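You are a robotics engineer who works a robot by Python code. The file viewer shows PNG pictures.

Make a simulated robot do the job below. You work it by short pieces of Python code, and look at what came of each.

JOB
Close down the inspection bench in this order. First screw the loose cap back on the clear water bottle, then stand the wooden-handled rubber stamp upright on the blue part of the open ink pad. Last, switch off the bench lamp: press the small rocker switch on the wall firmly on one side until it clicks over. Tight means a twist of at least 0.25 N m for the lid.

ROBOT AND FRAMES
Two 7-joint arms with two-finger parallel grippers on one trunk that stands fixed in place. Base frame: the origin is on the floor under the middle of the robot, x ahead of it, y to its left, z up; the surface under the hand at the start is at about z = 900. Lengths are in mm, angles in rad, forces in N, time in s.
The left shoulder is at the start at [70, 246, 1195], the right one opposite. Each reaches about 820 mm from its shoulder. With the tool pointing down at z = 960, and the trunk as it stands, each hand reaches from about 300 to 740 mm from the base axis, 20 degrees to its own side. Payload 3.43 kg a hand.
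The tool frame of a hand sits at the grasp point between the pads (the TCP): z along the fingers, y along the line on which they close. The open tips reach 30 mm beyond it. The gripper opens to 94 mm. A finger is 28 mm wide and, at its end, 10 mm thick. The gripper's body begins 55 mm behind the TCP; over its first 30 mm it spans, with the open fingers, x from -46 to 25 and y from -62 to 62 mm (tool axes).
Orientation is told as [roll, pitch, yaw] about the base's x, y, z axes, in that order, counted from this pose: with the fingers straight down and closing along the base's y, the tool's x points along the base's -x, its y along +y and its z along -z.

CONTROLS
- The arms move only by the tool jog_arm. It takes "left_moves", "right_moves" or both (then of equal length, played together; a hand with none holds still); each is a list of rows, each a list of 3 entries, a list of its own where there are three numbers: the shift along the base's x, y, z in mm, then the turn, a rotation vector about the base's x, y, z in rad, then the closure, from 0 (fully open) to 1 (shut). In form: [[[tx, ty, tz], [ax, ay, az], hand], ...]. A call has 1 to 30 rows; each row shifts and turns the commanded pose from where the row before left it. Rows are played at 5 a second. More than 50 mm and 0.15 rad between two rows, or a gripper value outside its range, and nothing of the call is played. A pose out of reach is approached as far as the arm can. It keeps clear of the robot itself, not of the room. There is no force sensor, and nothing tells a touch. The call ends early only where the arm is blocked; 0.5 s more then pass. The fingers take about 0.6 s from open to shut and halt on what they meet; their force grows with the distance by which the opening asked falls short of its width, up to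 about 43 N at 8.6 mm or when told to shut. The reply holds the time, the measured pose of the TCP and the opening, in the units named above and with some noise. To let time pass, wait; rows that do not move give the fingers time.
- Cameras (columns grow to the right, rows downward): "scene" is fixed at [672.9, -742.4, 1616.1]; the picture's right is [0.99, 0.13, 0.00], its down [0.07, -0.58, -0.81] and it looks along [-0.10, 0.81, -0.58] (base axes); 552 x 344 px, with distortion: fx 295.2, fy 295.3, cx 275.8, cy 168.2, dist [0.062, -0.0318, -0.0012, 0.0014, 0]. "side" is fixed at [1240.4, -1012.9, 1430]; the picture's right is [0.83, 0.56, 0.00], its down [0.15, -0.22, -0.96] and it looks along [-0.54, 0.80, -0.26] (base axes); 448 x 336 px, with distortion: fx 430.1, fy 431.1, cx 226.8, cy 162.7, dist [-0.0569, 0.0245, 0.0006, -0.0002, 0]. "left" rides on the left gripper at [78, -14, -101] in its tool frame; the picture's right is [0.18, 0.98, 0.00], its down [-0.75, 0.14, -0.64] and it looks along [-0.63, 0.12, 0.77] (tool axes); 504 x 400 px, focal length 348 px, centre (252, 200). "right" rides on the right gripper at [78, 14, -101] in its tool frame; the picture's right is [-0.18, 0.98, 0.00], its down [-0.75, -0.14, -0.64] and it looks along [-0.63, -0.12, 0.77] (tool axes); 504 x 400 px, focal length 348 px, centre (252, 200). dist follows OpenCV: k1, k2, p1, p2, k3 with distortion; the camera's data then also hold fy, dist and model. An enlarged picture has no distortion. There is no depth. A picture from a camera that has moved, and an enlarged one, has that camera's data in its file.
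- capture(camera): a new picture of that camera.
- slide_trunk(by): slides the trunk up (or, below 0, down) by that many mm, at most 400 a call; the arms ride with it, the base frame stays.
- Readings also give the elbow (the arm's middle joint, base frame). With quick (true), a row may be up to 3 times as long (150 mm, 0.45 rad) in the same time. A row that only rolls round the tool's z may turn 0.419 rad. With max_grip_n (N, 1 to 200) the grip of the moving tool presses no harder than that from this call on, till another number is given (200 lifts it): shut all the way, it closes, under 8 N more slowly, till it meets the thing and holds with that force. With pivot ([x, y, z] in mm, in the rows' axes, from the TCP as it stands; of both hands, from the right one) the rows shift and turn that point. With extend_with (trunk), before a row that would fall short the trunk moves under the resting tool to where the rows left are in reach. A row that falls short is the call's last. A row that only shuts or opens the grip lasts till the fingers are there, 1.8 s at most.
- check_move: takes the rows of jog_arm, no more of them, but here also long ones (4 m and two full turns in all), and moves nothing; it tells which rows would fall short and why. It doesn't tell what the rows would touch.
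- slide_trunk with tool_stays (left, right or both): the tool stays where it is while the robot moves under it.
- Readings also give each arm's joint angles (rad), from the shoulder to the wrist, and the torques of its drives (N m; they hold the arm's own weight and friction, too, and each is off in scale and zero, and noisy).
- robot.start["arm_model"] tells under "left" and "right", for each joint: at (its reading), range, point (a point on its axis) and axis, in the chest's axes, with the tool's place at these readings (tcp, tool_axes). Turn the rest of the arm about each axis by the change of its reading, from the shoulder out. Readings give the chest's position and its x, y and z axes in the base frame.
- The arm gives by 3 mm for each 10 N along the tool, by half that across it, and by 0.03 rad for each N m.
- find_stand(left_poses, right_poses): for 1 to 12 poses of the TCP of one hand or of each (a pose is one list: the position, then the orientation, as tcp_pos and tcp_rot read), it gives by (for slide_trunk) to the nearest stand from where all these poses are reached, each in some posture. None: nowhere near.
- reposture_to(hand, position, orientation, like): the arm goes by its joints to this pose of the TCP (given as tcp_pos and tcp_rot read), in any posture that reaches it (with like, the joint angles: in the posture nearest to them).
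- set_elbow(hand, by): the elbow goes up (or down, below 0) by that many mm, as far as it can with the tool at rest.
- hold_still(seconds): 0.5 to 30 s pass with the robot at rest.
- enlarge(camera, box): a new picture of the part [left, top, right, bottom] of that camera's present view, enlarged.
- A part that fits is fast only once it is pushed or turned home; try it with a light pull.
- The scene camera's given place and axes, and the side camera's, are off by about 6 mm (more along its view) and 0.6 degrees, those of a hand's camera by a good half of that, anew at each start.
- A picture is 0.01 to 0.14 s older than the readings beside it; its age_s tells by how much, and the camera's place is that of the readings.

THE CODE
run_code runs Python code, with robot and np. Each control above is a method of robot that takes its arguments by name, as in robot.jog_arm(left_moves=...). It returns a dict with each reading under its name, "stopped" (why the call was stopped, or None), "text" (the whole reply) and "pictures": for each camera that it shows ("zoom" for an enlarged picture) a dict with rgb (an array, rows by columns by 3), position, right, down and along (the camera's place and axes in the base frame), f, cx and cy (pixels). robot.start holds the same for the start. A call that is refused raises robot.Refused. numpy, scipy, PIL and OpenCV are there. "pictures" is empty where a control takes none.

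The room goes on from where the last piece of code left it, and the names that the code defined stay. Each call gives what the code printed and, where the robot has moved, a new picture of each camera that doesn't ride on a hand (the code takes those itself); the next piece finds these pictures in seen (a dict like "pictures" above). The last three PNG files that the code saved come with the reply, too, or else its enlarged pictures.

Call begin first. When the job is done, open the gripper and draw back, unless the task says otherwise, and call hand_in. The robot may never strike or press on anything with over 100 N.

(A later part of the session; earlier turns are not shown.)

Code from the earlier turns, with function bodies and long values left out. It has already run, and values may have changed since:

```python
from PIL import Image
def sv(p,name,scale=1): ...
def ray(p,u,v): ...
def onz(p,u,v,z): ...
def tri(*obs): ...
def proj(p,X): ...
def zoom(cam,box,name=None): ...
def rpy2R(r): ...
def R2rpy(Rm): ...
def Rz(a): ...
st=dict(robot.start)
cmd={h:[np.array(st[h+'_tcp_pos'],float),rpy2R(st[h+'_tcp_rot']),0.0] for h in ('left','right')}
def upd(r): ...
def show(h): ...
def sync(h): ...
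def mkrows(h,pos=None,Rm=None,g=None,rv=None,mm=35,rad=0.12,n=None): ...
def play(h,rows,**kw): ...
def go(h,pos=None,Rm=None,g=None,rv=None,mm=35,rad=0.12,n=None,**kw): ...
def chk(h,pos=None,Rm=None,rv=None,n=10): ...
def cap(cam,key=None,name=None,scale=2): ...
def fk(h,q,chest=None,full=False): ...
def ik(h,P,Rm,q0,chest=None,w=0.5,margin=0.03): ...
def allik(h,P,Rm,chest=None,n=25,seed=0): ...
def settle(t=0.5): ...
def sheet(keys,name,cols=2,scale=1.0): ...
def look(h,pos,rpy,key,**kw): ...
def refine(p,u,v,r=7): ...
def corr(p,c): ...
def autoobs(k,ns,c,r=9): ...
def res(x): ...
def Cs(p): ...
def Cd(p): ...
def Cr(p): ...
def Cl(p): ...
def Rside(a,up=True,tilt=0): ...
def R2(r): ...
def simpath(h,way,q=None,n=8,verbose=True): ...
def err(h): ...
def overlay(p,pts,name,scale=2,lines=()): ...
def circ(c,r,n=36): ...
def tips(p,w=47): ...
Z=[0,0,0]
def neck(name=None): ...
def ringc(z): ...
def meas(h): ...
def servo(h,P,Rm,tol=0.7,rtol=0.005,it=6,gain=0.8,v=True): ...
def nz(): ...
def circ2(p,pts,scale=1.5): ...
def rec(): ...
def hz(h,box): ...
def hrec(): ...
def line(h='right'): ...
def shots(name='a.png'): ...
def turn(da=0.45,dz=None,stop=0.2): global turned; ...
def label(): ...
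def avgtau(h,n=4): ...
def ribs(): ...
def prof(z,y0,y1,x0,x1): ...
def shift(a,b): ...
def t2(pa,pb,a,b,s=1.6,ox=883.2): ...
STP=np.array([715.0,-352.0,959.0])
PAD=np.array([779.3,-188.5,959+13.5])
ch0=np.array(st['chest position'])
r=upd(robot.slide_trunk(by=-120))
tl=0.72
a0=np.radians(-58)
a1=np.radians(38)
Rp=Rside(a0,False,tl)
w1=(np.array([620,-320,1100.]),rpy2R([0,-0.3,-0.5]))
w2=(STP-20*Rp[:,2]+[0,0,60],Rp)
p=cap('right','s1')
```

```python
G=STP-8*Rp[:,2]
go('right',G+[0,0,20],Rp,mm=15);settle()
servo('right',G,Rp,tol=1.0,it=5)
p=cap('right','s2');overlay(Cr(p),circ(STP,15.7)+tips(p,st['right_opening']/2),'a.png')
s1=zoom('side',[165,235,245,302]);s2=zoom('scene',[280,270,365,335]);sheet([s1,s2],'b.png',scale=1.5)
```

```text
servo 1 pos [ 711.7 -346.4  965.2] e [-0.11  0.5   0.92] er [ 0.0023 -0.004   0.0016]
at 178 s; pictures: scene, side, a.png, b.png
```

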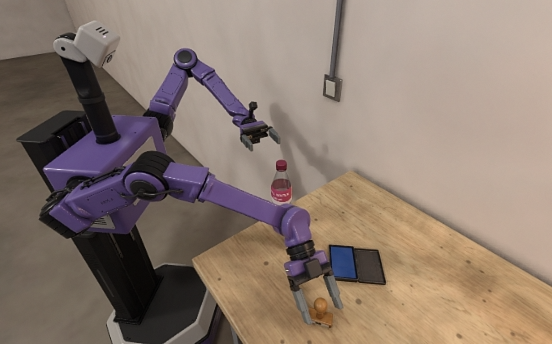

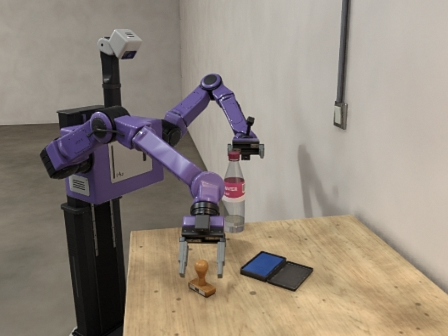

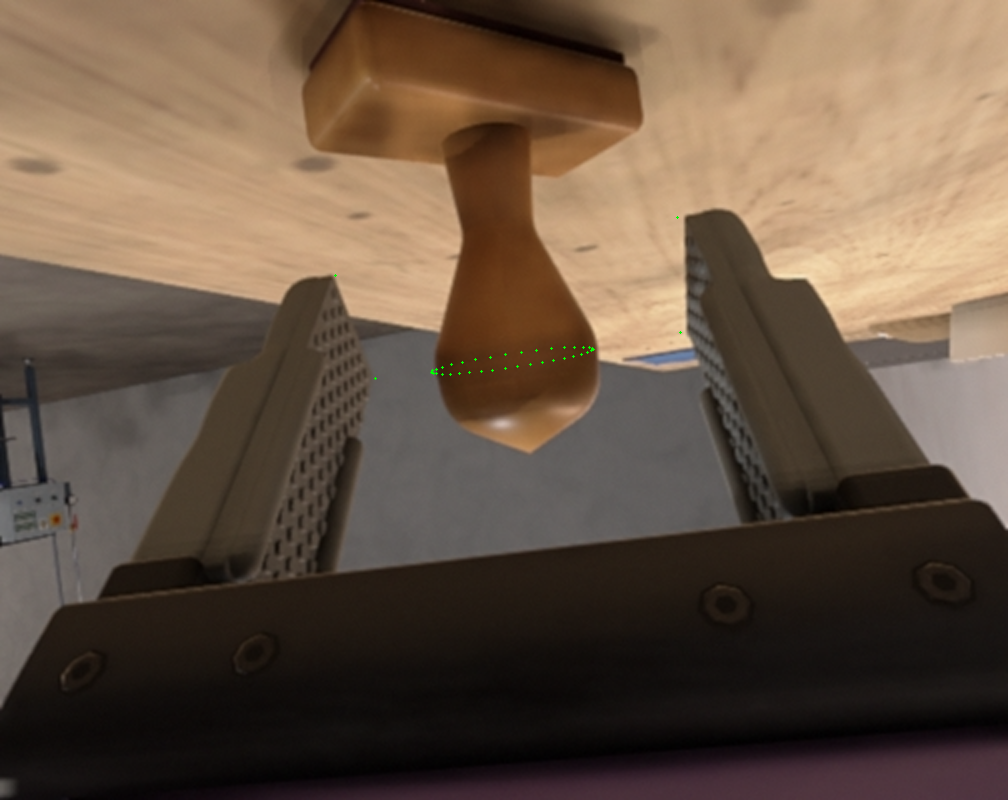

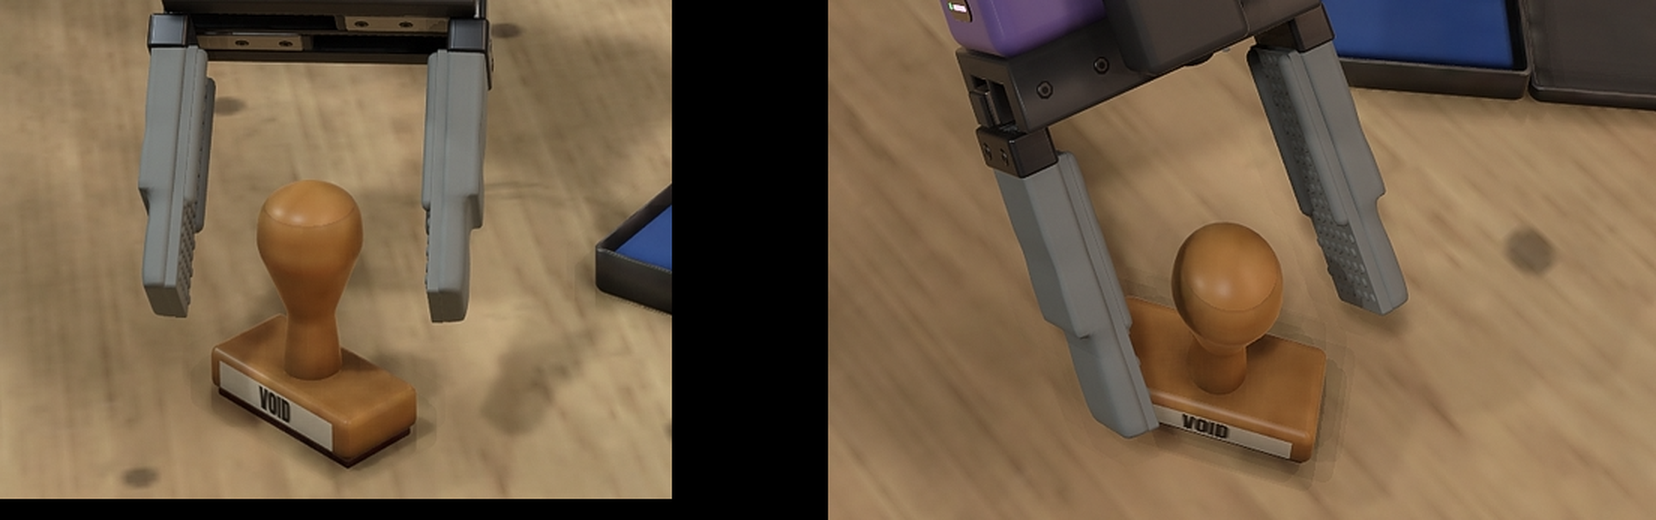

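```python
play('right',[[Z,Z,0.58]]);print(st['right_opening'])
play('right',[[Z,Z,1.0]],max_grip_n=7);settle(1);print(st['right_opening'])
play('right',[[Z,Z,1.0]],max_grip_n=25);settle(0.6);show('right')
gS=meas('right');pa=cap('right','s3')
play('right',[[[0,0,4],Z,1]]*2+[[[0,0,14],Z,1]]*3);settle();show('right')
pb=cap('right','s4');sheet([pa,pb],'a.png',scale=1.5)
s1=zoom('side',[165,225,245,302]);s2=zoom('scene',[280,260,365,335]);sheet([s1,s2],'b.png',scale=1.5)
```

```text
39.6
30.3
right t 181.8 pos [712.0, -346.1, 964.8] rot [0.005, -0.853, -1.017] open 30.2 | cmd [ 713.3 -346.9  967.8] [ 0.007 -0.853 -1.019] 
   q [2.169, -0.002, 0.066, 1.077, -0.782, -1.056, 1.944] tau [20.08, -0.82, -0.44, -7.13, -0.6, -0.1, 0.03] elbow [325.4, -242.2, 1216.8] stopped None
right t 183.9 pos [710.8, -346.4, 1016.9] rot [0.005, -0.852, -1.018] open 30.2 | cmd [ 713.3 -346.9 1017.8] [ 0.007 -0.853 -1.019] 
   q [2.255, 0.024, 0.103, 1.065, -0.733, -1.141, 1.88] tau [19.65, -0.8, -0.22, -7.66, -0.75, -0.16, 0.02] elbow [312.6, -249.0, 1241.0] stopped None
at 184 s; pictures: scene, side, a.png, b.png
```

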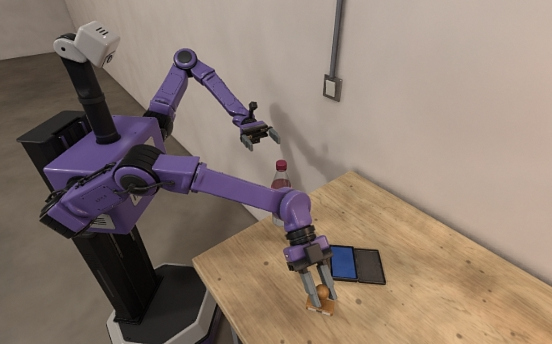

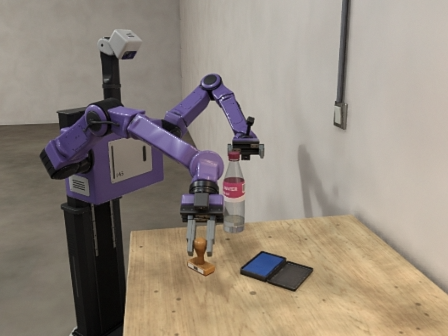

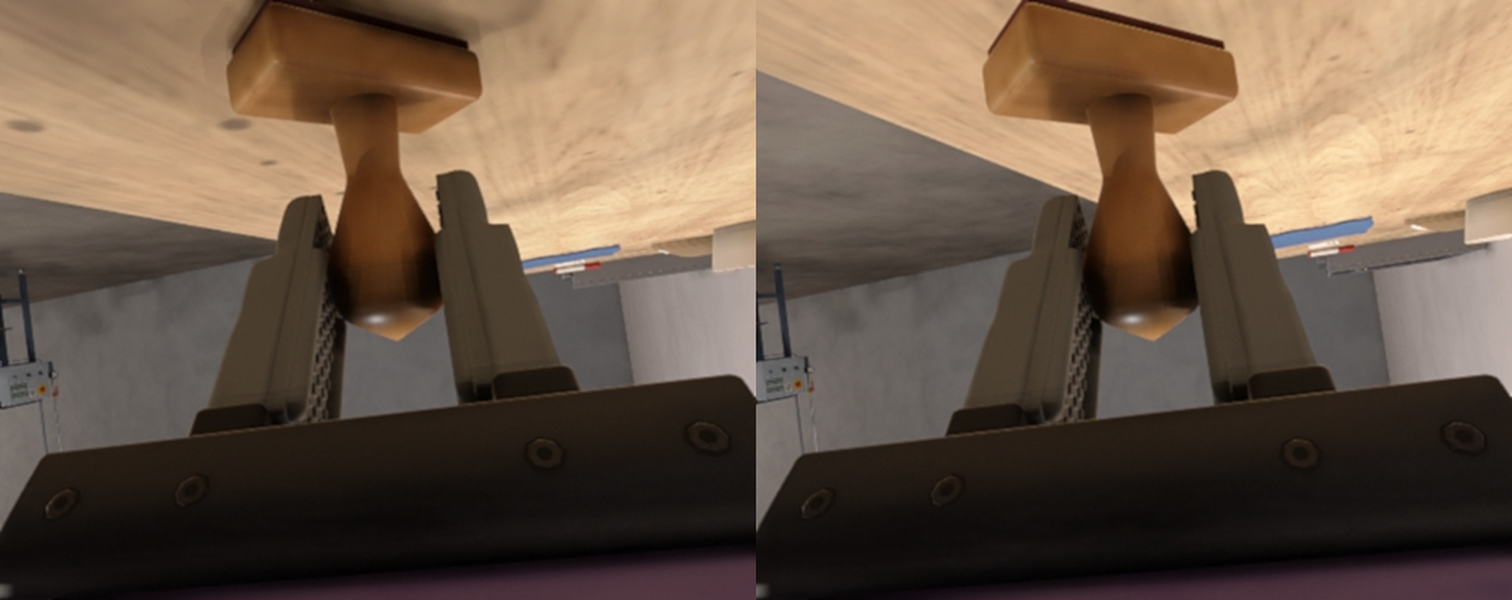

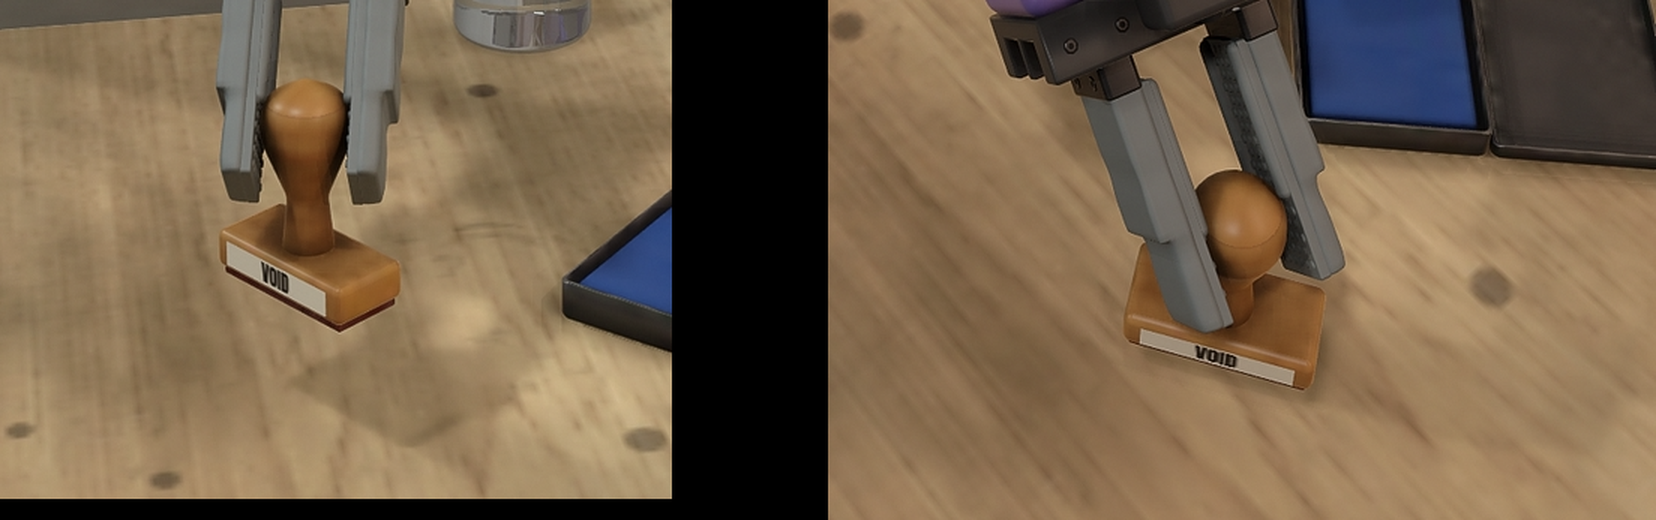

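```python
offS=gS[1].T@(np.array([715,-352,899.2])-gS[0])
Rq=Rz(np.radians(98))@gS[1]
PQ=np.array([779.3,-188.5,912.6])-Rq@offS;print(PQ)
sync('right');cmd['right'][2]=1.0
q=simpath('right',[(PQ+[0,0,38],Rq),(PQ,Rq)],n=16)
rows=mkrows('right',PQ+[0,0,38],Rq,n=24)
print(robot.check_move(right_moves=rows+[[[0,0,-40],Z,1]])['text'])
```

```text
[ 773.8749377 -192.2919255  978.2      ]
[ 719. -327. 1017.] [ 2.32  0.06  0.14  1.18 -0.87 -0.95  1.75] err 0.0 elb [ 303. -257. 1252.] wr [ 619. -225. 1142.]
[ 727. -308. 1017.] [ 2.35  0.11  0.19  1.26 -0.99 -0.77  1.59] err 0.0 elb [ 296. -271. 1260.] wr [ 607. -229. 1142.]
[ 734. -289. 1017.] [ 2.36  0.19  0.25  1.3  -1.09 -0.63  1.4 ] err 0.0 elb [ 292. -291. 1261.] wr [ 601. -237. 1142.]
[ 742. -269. 1017.] [ 2.34  0.29  0.36  1.3  -1.12 -0.54  1.14] err 0.0 elb [ 292. -318. 1252.] wr [ 601. -247. 1142.]
[ 750. -250. 1016.] [ 2.26  0.42  0.54  1.26 -1.08 -0.53  0.79] err 0.0 elb [ 296. -349. 1229.] wr [ 607. -258. 1142.]
[ 758. -231. 1016.] [ 2.12  0.52  0.78  1.17 -0.95 -0.59  0.38] err 0.0 elb [ 305. -371. 1196.] wr [ 620. -269. 1141.]
[ 766. -212. 1016.] [ 1.96  0.55  1.03  1.03 -0.77 -0.73 -0.01] err 0.0 elb [ 318. -374. 1162.] wr [ 640. -278. 1141.]
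[ 774. -192. 1016.] [ 1.81  0.47  1.24  0.8  -0.58 -0.94 -0.34] err 0.0 elb [ 336. -352. 1133.] wr [ 665. -284. 1141.]
[ 774. -192. 1011.] [ 1.81  0.48  1.24  0.8  -0.58 -0.93 -0.34] err 0.0 elb [ 336. -353. 1131.] wr [ 665. -284. 1137.]
[ 774. -192. 1007.] [ 1.8   0.48  1.23  0.81 -0.59 -0.92 -0.35] err 0.0 elb [ 336. -354. 1130.] wr [ 665. -284. 1132.]
[ 774. -192. 1002.] [ 1.79  0.48  1.23  0.81 -0.59 -0.91 -0.35] err 0.0 elb [ 336. -354. 1128.] wr [ 665. -284. 1127.]
[ 774. -192.  997.] [ 1.79  0.48  1.23  0.82 -0.59 -0.9  -0.36] err 0.0 elb [ 336. -355. 1126.] wr [ 665. -284. 1122.]
[ 774. -192.  992.] [ 1.78  0.49  1.23  0.82 -0.6  -0.89 -0.36] err 0.0 elb [ 336. -355. 1124.] wr [ 665. -284. 1118.]
[ 774. -192.  988.] [ 1.77  0.49  1.23  0.82 -0.6  -0.88 -0.37] err 0.0 elb [ 337. -356. 1122.] wr [ 665. -284. 1113.]
[ 774. -192.  983.] [ 1.77  0.49  1.23  0.83 -0.6  -0.87 -0.38] err 0.0 elb [ 337. -356. 1120.] wr [ 665. -284. 1108.]
[ 774. -192.  978.] [ 1.76  0.49  1.23  0.83 -0.6  -0.86 -0.38] err 0.0 elb [ 337. -356. 1118.] wr [ 665. -285. 1103.]
every row is in reach
at 184 s; pictures: scene, side
```

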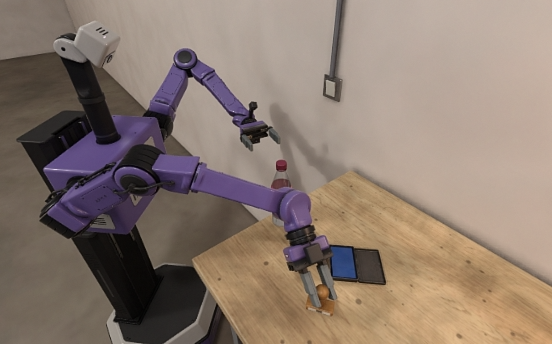

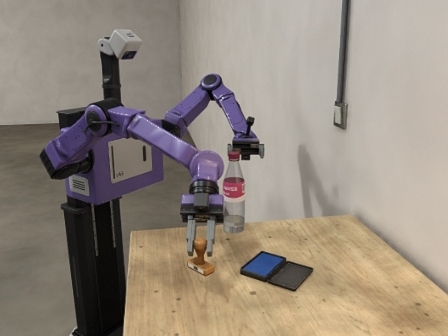

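```python
play('right',rows);settle();show('right');print(err('right'))
assert np.linalg.norm(err('right')[0])<8
servo('right',PQ+[0,0,10],Rq,tol=1.0,it=5)
def padshots():
    p=cap('right');s1=zoom('side',[225,215,315,292]);s2=zoom('scene',[305,215,405,290])
    sheet([s1,s2],'b.png',scale=1.6);sheet([pa,p],'a.png',scale=1.5);return s1,s2
s1,s2=padshots()
```

```text
right t 189.8 pos [775.0, -192.9, 1014.1] rot [0.006, -0.854, 0.691] open 30.2 | cmd [ 773.9 -192.3 1016.2] [ 0.005 -0.853  0.693] 
   q [1.806, 0.461, 1.232, 0.78, -0.569, -0.935, -0.351] tau [21.9, -0.58, 6.02, -2.94, 0.28, 0.71, 0.03] elbow [336.0, -352.7, 1137.2] stopped None
(array([ 1.1250623, -0.6080745, -2.1      ]), array([ 0.00114429, -0.00035029, -0.00166908]))
servo 1 pos [ 774.8 -192.1  987.8] e [ 0.93  0.19 -0.4 ] er [ 0.001   0.0008 -0.0019]
at 191 s; pictures: scene, side, b.png, a.png
```

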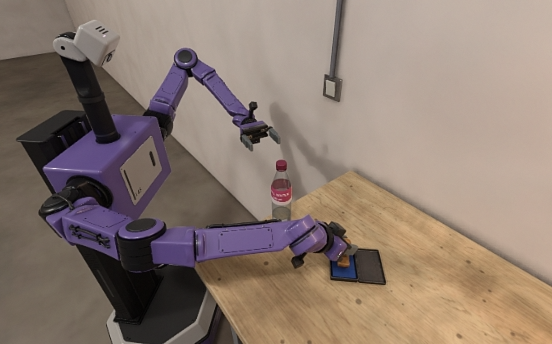

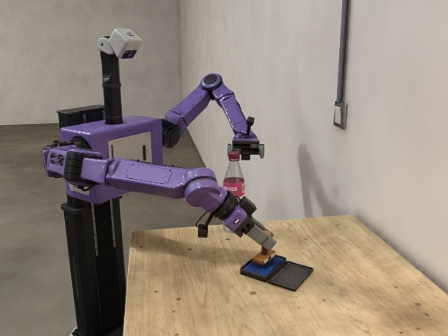

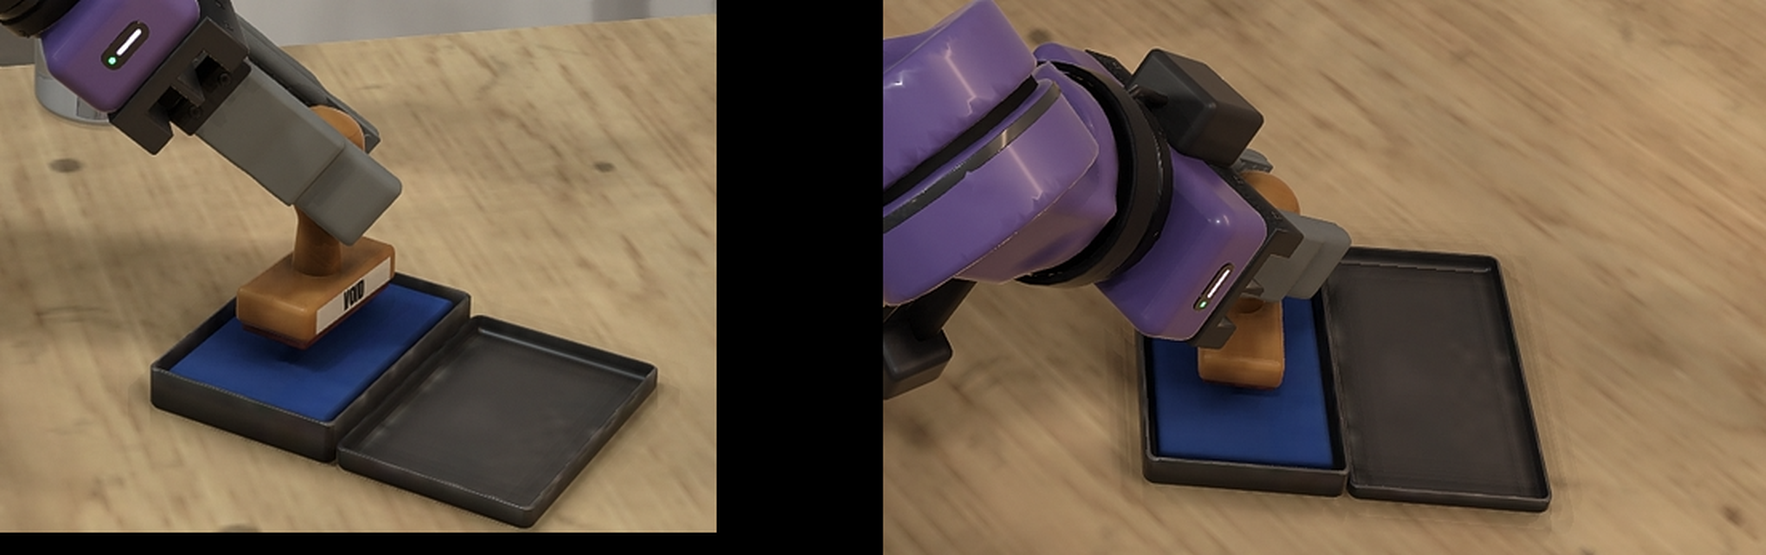

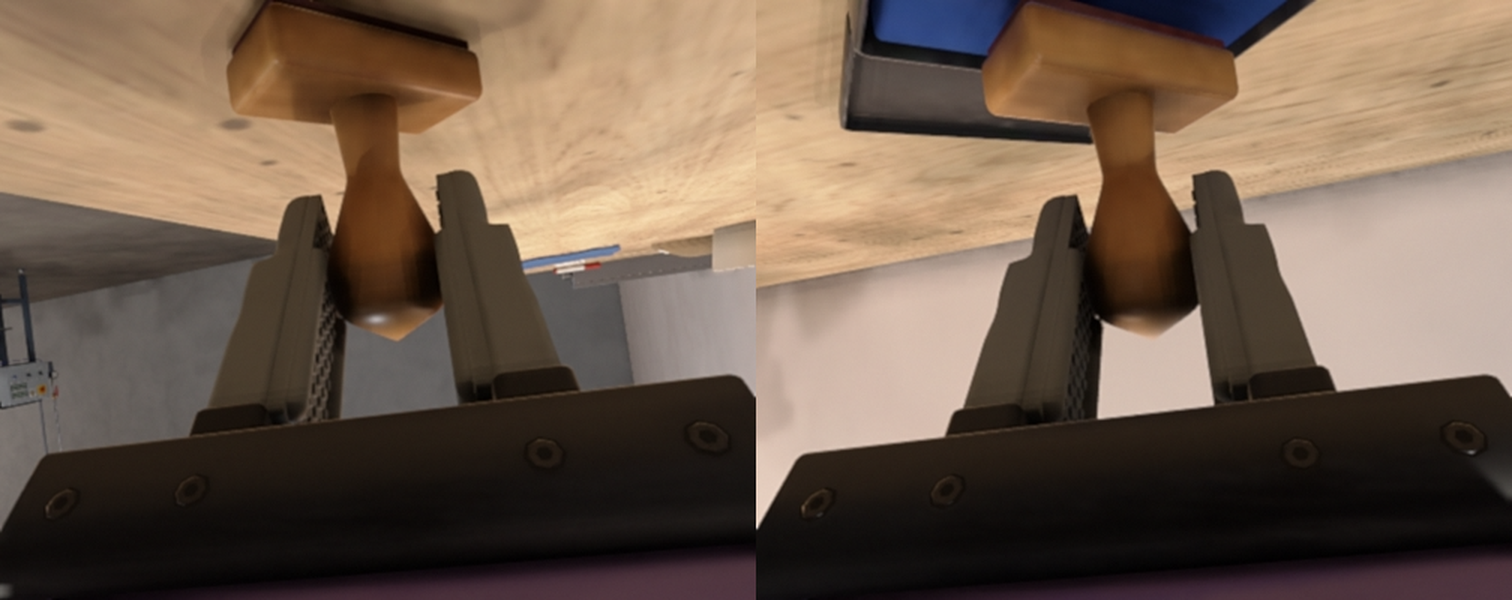

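```python
line();t0=np.mean([st['right_joint torques'][0]])
play('right',[[[0,0,-2.5],Z,1]]*2);settle();line();t0=st['right_joint torques'][0]
for i in range(8):
    play('right',[[[0,0,-1.2],Z,1]]);settle();line()
    if st['right_joint torques'][0]<t0-1.6 or meas('right')[0][2]<PQ[2]-2.5: break
s1,s2=padshots()
```

```text
t 191.3 p [ 774.8 -192.1  987.8] cmd-p [-2.1  0.4  2.5] rot [0.007, -0.853, 0.69] dyaw 0.004 tau [21.6, -1.02, 6.3, -3.03, 0.27, 0.62, 0.02] o 30.2 L [498.9, 170.3, 1080.5]
t 192.4 p [ 774.5 -191.7  986.1] cmd-p [-1.8  0.  -0.8] rot [0.004, -0.852, 0.695] dyaw 0.001 tau [21.21, -1.03, 6.51, -2.81, 0.27, 0.68, -0.06] o 30.2 L [498.9, 170.3, 1080.5]
t 193.7 p [ 773.4 -191.2  983.4] cmd-p [-0.7 -0.5  0.7] rot [0.005, -0.855, 0.692] dyaw 0.003 tau [21.15, -1.27, 6.17, -2.43, 0.24, 0.67, -0.01] o 30.2 L [498.8, 170.3, 1080.5]
t 194.7 p [ 774.  -192.4  981.7] cmd-p [-1.3  0.7  1.2] rot [0.004, -0.853, 0.694] dyaw 0.002 tau [21.43, -0.74, 6.57, -2.58, 0.24, 0.67, 0.0] o 30.2 L [498.8, 170.3, 1080.5]
t 195.7 p [ 773.6 -191.8  979.7] cmd-p [-0.9  0.1  2. ] rot [0.004, -0.853, 0.694] dyaw 0.002 tau [21.27, -0.82, 6.47, -2.37, 0.24, 0.67, 0.0] o 30.2 L [498.8, 170.3, 1080.5]
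t 196.6 p [ 774.2 -193.2  980.3] cmd-p [-1.5  1.5  0.2] rot [0.007, -0.854, 0.69] dyaw 0.004 tau [21.14, -0.96, 6.64, -2.41, 0.29, 0.69, -0.03] o 30.2 L [498.8, 170.3, 1080.5]
t 197.4 p [ 773.5 -193.1  979.7] cmd-p [-0.8  1.4 -0.4] rot [0.005, -0.855, 0.692] dyaw 0.003 tau [19.82, -0.9, 5.52, -1.88, 0.17, 0.44, -0.01] o 30.2 L [498.6, 170.3, 1080.6]
t 198.4 p [ 773.3 -193.1  979.7] cmd-p [-0.6  1.4 -1.6] rot [0.003, -0.856, 0.694] dyaw 0.003 tau [18.02, -0.69, 4.61, -1.9, 0.04, 0.01, 0.02] o 30.2 L [498.4, 169.3, 1079.4]
at 198 s; pictures: scene, side, b.png, a.png
```

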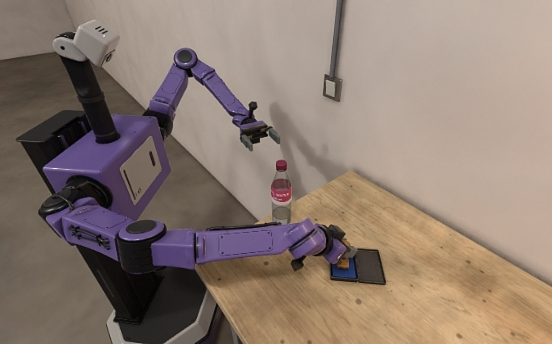

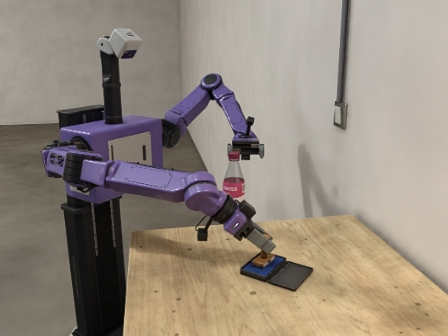

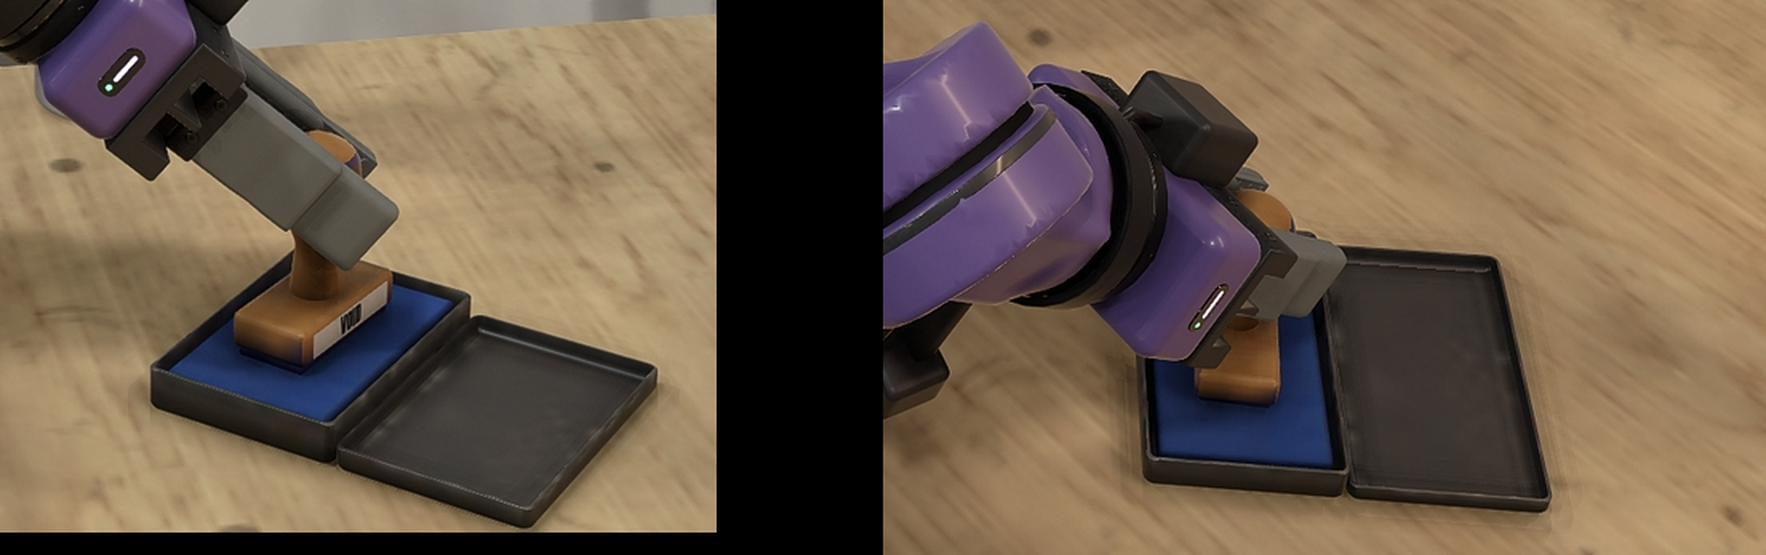

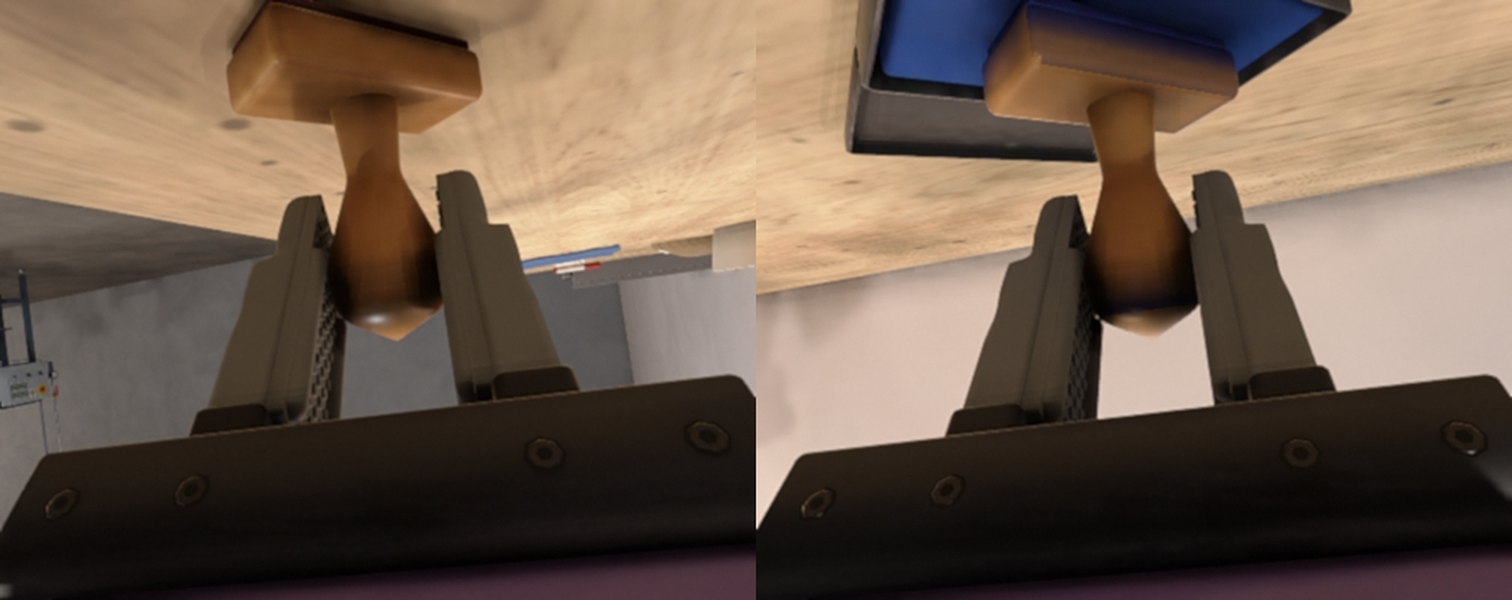

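```python
play('right',[[[0,0,0.7],Z,1]])
play('right',[[Z,Z,0.63]]);settle();line()
play('right',[[Z,Z,0.3]]);settle()
d=-Rq[:,2]
play('right',[[(d*12+[0,0,4]).tolist(),Z,0.3]]*3+[[(d*15+[0,0,20]).tolist(),Z,0.3]]*3);settle()
sync('right');cmd['right'][2]=0.3
go('right',[640,-330,1130],Rside(0.2,False,0.9),g=0.0,mm=25);settle();show('right')
s1,s2=padshots()
```

```text
t 200.2 p [ 774.  -191.8  978.6] cmd-p [-1.3  0.1  0.2] rot [0.004, -0.853, 0.695] dyaw 0.001 tau [21.06, -0.64, 5.91, -2.79, 0.23, 0.62, -0.01] o 35.4 L [500.6, 169.8, 1079.9]
right t 206.1 pos [641.5, -326.9, 1130.1] rot [-0.01, -0.673, 0.208] open 94.2 | cmd [ 640. -330. 1130.] [ 0.    -0.671  0.2  ] 
   q [2.466, 0.881, 0.869, 1.449, -0.878, -1.211, 0.564] tau [14.05, -6.45, 7.29, -4.19, -0.14, 0.5, -0.03] elbow [212.1, -453.1, 1225.5] stopped None
at 206 s; pictures: scene, side, b.png, a.png
```

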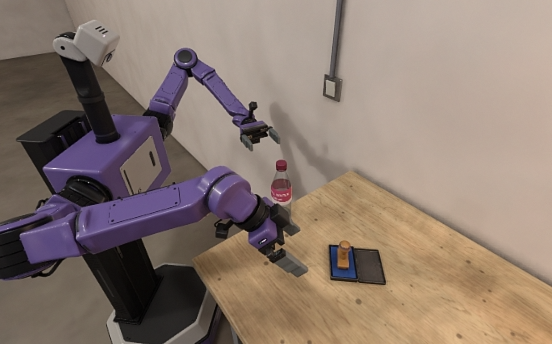

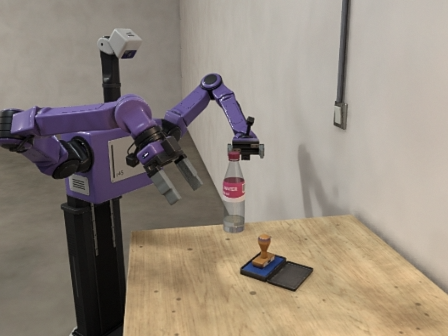

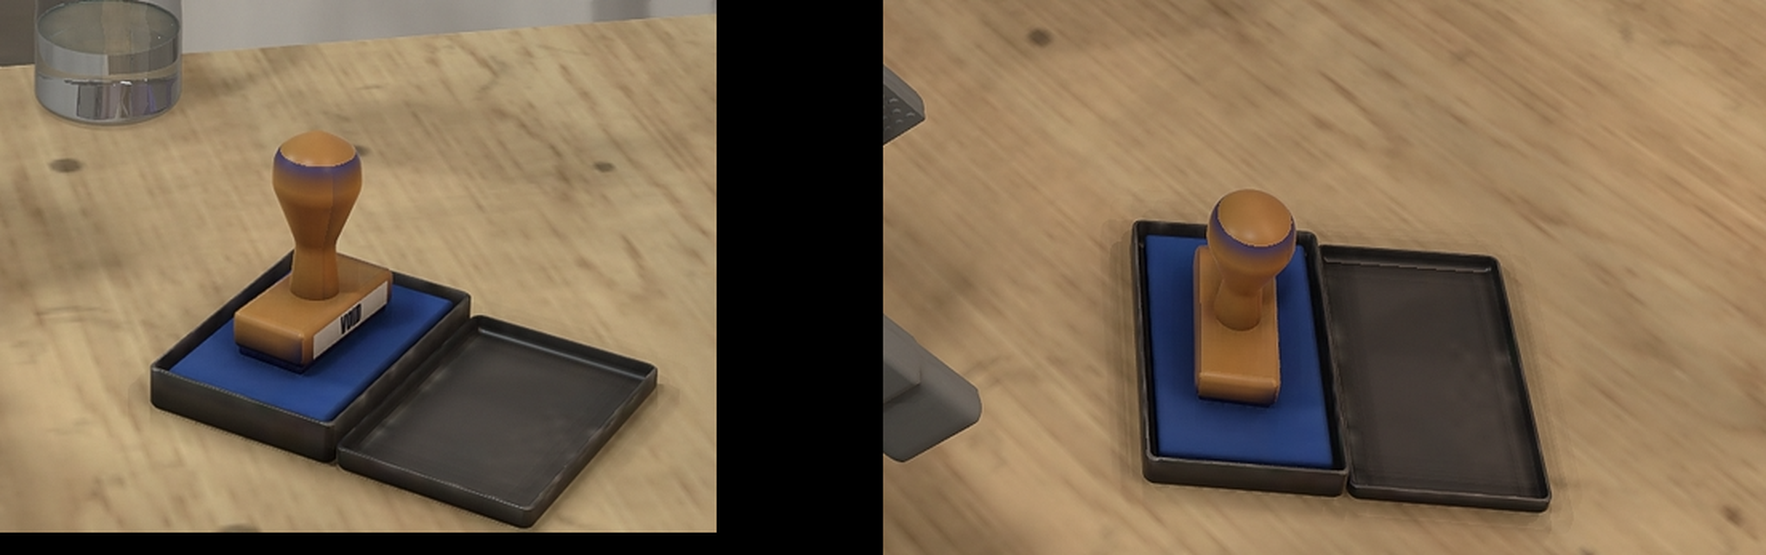

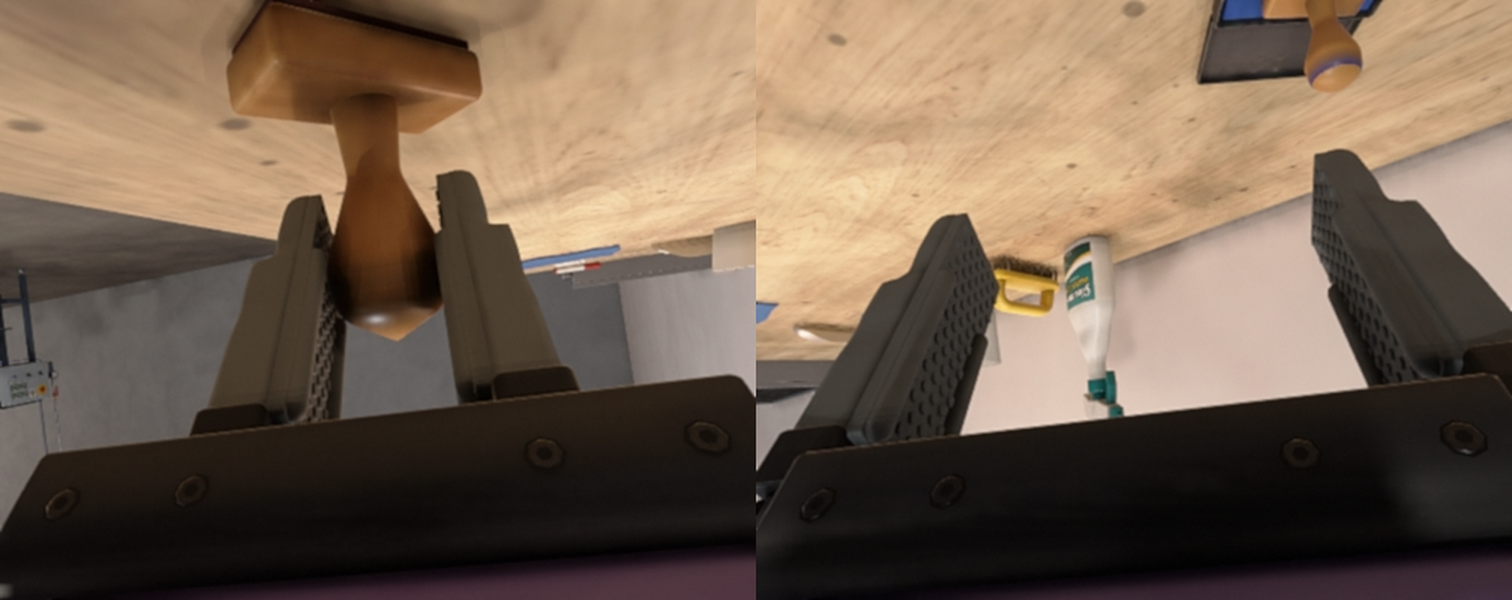

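```python
r=upd(robot.slide_trunk(by=120));print(st['chest position'],st['left_tcp_pos'],st['right_tcp_pos'],r['stopped'])
sync('left');sync('right');cmd['right'][2]=0.0;cmd['left'][2]=0.0
Rv=Rside(-0.35,False,0.2)
r=chk('right',[660,-380,1200],Rv)
if 'every row' in r['text']:
    go('right',[660,-380,1200],Rv,mm=25,rad=0.1);settle();show('right')
p=cap('right','lamp0');Image.fromarray(p['rgb'][::-1,::-1]).resize((1008,800),Image.LANCZOS).save('a.png')
w1=zoom('side',[322,96,358,134]);w2=zoom('scene',[312,70,352,106]);sheet([w1,w2],'b.png',scale=1.6)
```

```text
[1.1, 0.1, 1197.6] [499.7, 170.6, 1198.5] [643.0, -326.6, 1250.8] None
every row is in reach
right t 211.2 pos [659.3, -381.1, 1201.2] rot [0.004, -1.37, -0.346] open 94.2 | cmd [ 660. -380. 1200.] [-0.    -1.371 -0.35 ] 
   q [2.405, 1.021, 0.677, 1.864, -2.417, -1.093, 2.012] tau [14.15, -6.33, 8.22, -3.36, -0.79, -0.32, -0.01] elbow [200.0, -483.5, 1310.1] stopped None
at 211 s; pictures: scene, side, a.png, b.png
```

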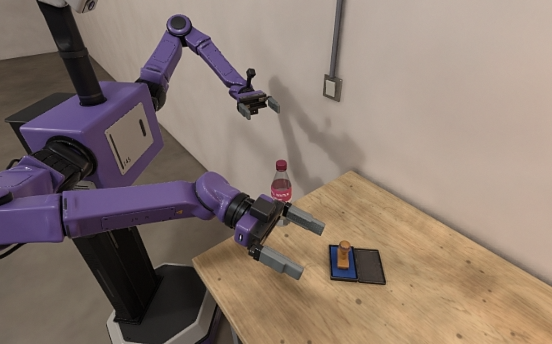

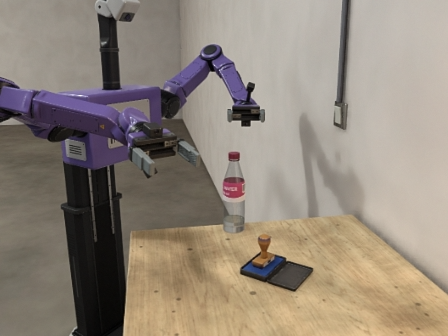

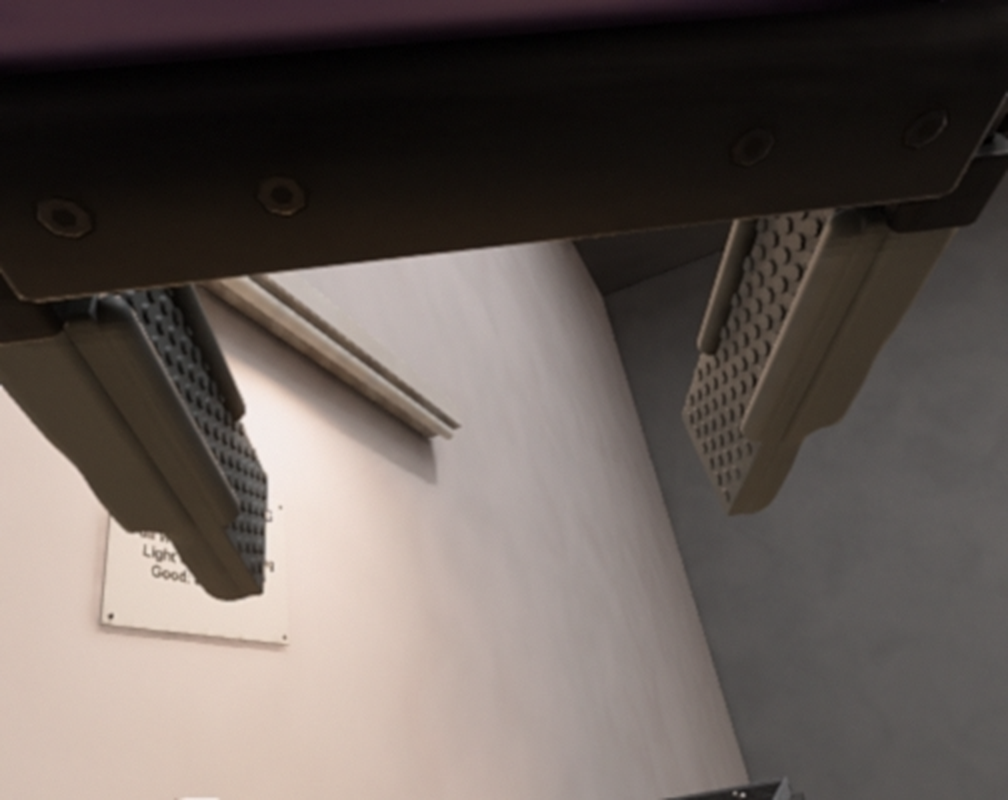

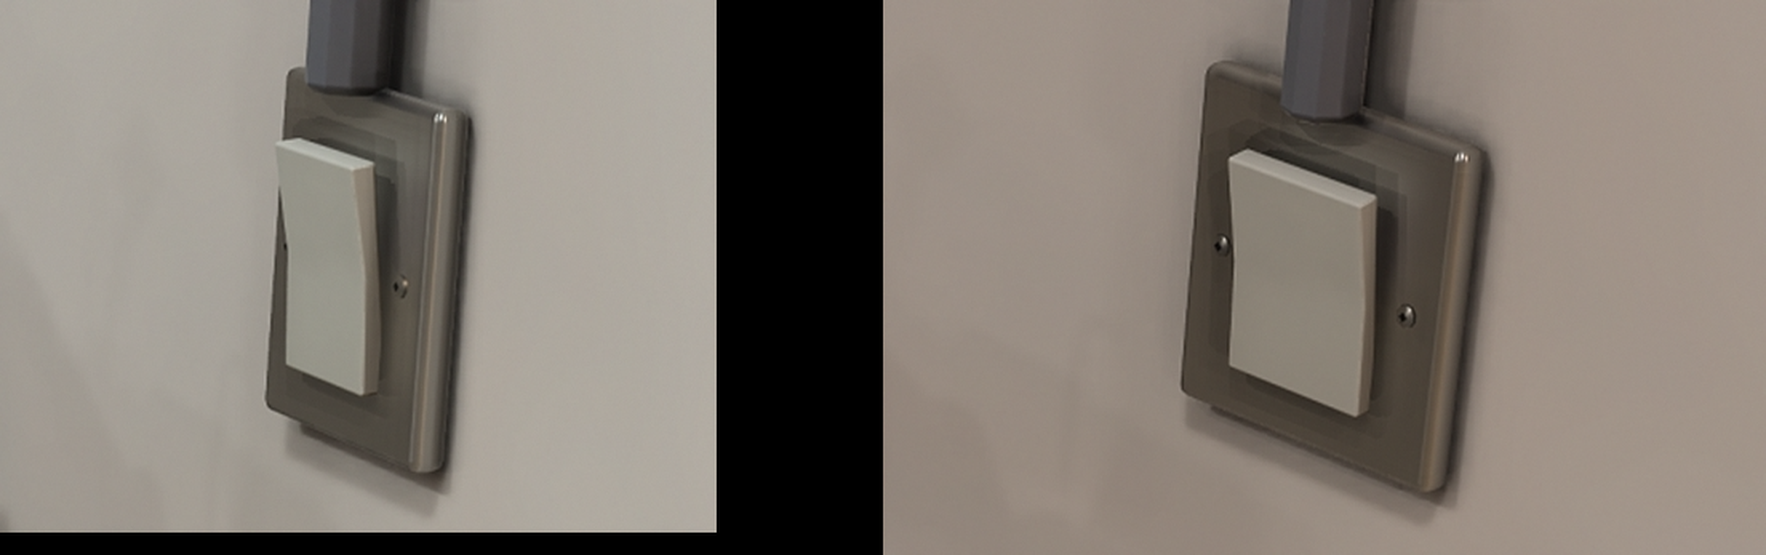

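```python
Rv=Rside(-0.05,False,0.12)
r=chk('right',[660,-400,1200],Rv)
if 'every row' in r['text']:
    go('right',[660,-400,1200],Rv,mm=25,rad=0.1);settle();show('right')
p=cap('right','lamp0');Image.fromarray(p['rgb'][::-1,::-1]).resize((1008,800),Image.LANCZOS).save('a.png')
RK={}
for n,a,b in [('TL',(277,145),(1229,159)),('TR',(353,171),(1359,207)),('BR',(363,396),(1356,417)),('BL',(286,363),(1229,364)),('screwR',(398,287),(1404,317)),('MR',(365,285),(1365,308))]:
    X,e=t2(w1,w2,a,b);RK[n]=X;print(n,np.round(X,1),e,round(X[:2]@[np.cos(0.775),np.sin(0.775)],1))
aW=0.775;nW=np.array([np.cos(aW),np.sin(aW),0]);tW=np.array([np.sin(aW),-np.cos(aW),0])
TOP=(RK['TL']+RK['TR'])/2;print(TOP)
def Rwall(side):
    x=side*tW;return np.array([x,np.cross(nW,x),nW]).T
for side in(1,-1):
    print('side',side);Rw=Rwall(side)
    simpath('left',[(TOP-150*nW-[0,0,10],Rw),(TOP-25*nW-[0,0,10],Rw)],n=10)
```

```text
every row is in reach
right t 213.0 pos [655.8, -400.8, 1199.7] rot [0.009, -1.457, -0.056] open 94.2 | cmd [ 660. -400. 1200.] [-0.    -1.451 -0.05 ] 
   q [2.433, 1.241, 0.641, 1.848, -2.813, -0.593, 1.834] tau [12.27, -7.77, 8.91, -2.12, -0.58, -0.19, 0.01] elbow [160.3, -514.0, 1270.3] stopped None
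TL [ 714.1  392.9 1223.8] [0.0, 0.0] 785.1
TR [ 744.6  362.4 1223.7] [0.0, 0.0] 785.5
BR [ 749.5  366.5 1169.4] [0.1, 0.1] 791.9
BL [ 718.7  396.9 1169.9] [0.0, 0.0] 791.2
screwR [ 758.   361.2 1197.3] [0.0, 0.0] 794.2
MR [ 748.5  366.  1196.8] [0.6, 0.6] 790.9
[ 729.38026321  377.63493923 1223.75202068]
side 1
[ 524.  191. 1202.] [2.94 1.21 0.26 2.26 1.04 0.08 0.54] err 0.0 elb [ 121.  513. 1300.] wr [ 382.  309. 1246.]
[ 549.  211. 1205.] [2.87 1.05 0.42 2.27 0.64 0.58 0.64] err 0.0 elb [ 139.  490. 1340.] wr [ 381.  267. 1273.]
[ 573.  232. 1208.] [2.83 0.7  0.44 2.21 0.53 0.96 0.64] err 0.0 elb [ 167.  421. 1409.] wr [ 397.  215. 1276.]
[ 598.  252. 1211.] [2.74 0.32 0.4  2.06 0.56 1.27 0.55] err 0.0 elb [ 205.  326. 1444.] wr [ 433.  169. 1255.]
[ 622.  273. 1214.] [ 2.59 -0.01  0.29  1.83  0.62  1.54  0.38] err 0.0 elb [ 248.  234. 1430.] wr [ 487.  140. 1214.]
[ 640.  290. 1214.] [2.55 0.02 0.26 1.77 0.6  1.5  0.37] err 0.0 elb [ 256.  244. 1423.] wr [ 504.  157. 1214.]
[ 658.  308. 1214.] [2.51 0.05 0.23 1.7  0.58 1.45 0.37] err 0.0 elb [ 265.  253. 1415.] wr [ 522.  175. 1214.]
[ 676.  325. 1214.] [2.47 0.08 0.21 1.63 0.57 1.4  0.36] err 0.0 elb [ 274.  262. 1406.] wr [ 540.  192. 1214.]
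[ 694.  343. 1214.] [2.42 0.11 0.2  1.55 0.56 1.35 0.36] err 0.0 elb [ 283.  271. 1396.] wr [ 558.  210. 1214.]
[ 712.  360. 1214.] [2.37 0.14 0.19 1.46 0.55 1.3  0.34] err 0.0 elb [ 292.  280. 1385.] wr [ 576.  227. 1214.]
side -1
[ 524.  191. 1202.] [ 2.73  1.06  0.14  2.27  2.12 -0.89  0.38] err 0.0 elb [ 155.  495. 1320.] wr [ 382.  309. 1157.]
[ 549.  211. 1205.] [ 2.43  1.07  0.43  2.28  2.69 -1.26  0.3 ] err 0.0 elb [ 189.  493. 1294.] wr [ 381.  267. 1136.]
[ 573.  232. 1208.] [ 0.79  1.05  2.21  2.22  2.83 -1.29 -0.23] err 0.0 elb [ 200.  484. 1096.] wr [ 397.  215. 1139.]
[ 598.  252. 1211.] [ 0.61  0.57  2.54  2.06  2.83 -1.53 -0.31] err 3.9 elb [ 235.  386. 1005.] wr [ 434.  167. 1163.]
[ 610.  262. 1212.] [ 0.68  0.42  2.54  1.93  2.83 -1.72 -0.18] err 16.2 elb [ 260.  347. 1003.] wr [ 463.  142. 1175.]
[ 622.  273. 1214.] [ 0.76  0.29  2.54  1.76  2.83 -1.88 -0.01] err 35.9 elb [ 283.  312. 1012.] wr [ 497.  120. 1185.]
[ 631.  281. 1214.] [ 0.78  0.31  2.54  1.73  2.83 -1.85  0.  ] err 38.2 elb [ 285.  317. 1016.] wr [ 507.  129. 1183.]
[ 640.  290. 1214.] [ 0.8   0.33  2.54  1.69  2.83 -1.81  0.01] err 40.1 elb [ 288.  321. 1021.] wr [ 518.  137. 1182.]
[ 649.  299. 1214.] [ 0.82  0.34  2.54  1.65  2.83 -1.78  0.02] err 41.4 elb [ 290.  325. 1026.] wr [ 529.  147. 1181.]
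[ 658.  308. 1214.] [ 0.84  0.35  2.54  1.61  2.83 -1.74  0.02] err 42.2 elb [ 293.  329. 1031.] wr [ 539.  156. 1180.]
[ 667.  316. 1214.] [ 0.86  0.37  2.54  1.56  2.83 -1.7   0.03] err 42.6 elb [ 295.  332. 1036.] wr [ 550.  166. 1180.]
[ 676.  325. 1214.] [ 0.88  0.38  2.54  1.52  2.83 -1.67  0.03] err 42.5 elb [ 298.  335. 1042.] wr [ 560.  176. 1180.]
[ 685.  334. 1214.] [ 0.9   0.38  2.54  1.48  2.83 -1.63  0.03] err 42.0 elb [ 301.  337. 1047.] wr [ 569.  186. 1180.]
[ 694.  343. 1214.] [ 0.92  0.39  2.54  1.43  2.83 -1.59  0.03] err 41.1 elb [ 304.  339. 1053.] wr [ 579.  196. 1181.]
[ 703.  351. 1214.] [ 0.94  0.4   2.54  1.39  2.83 -1.55  0.03] err 39.7 elb [ 306.  341. 1058.] wr [ 588.  206. 1183.]
[ 712.  360. 1214.] [ 0.97  0.4   2.54  1.34  2.83 -1.51  0.02] err 38.0 elb [ 309.  342. 1064.] wr [ 597.  216. 1184.]
at 213 s; pictures: scene, side, a.png
```

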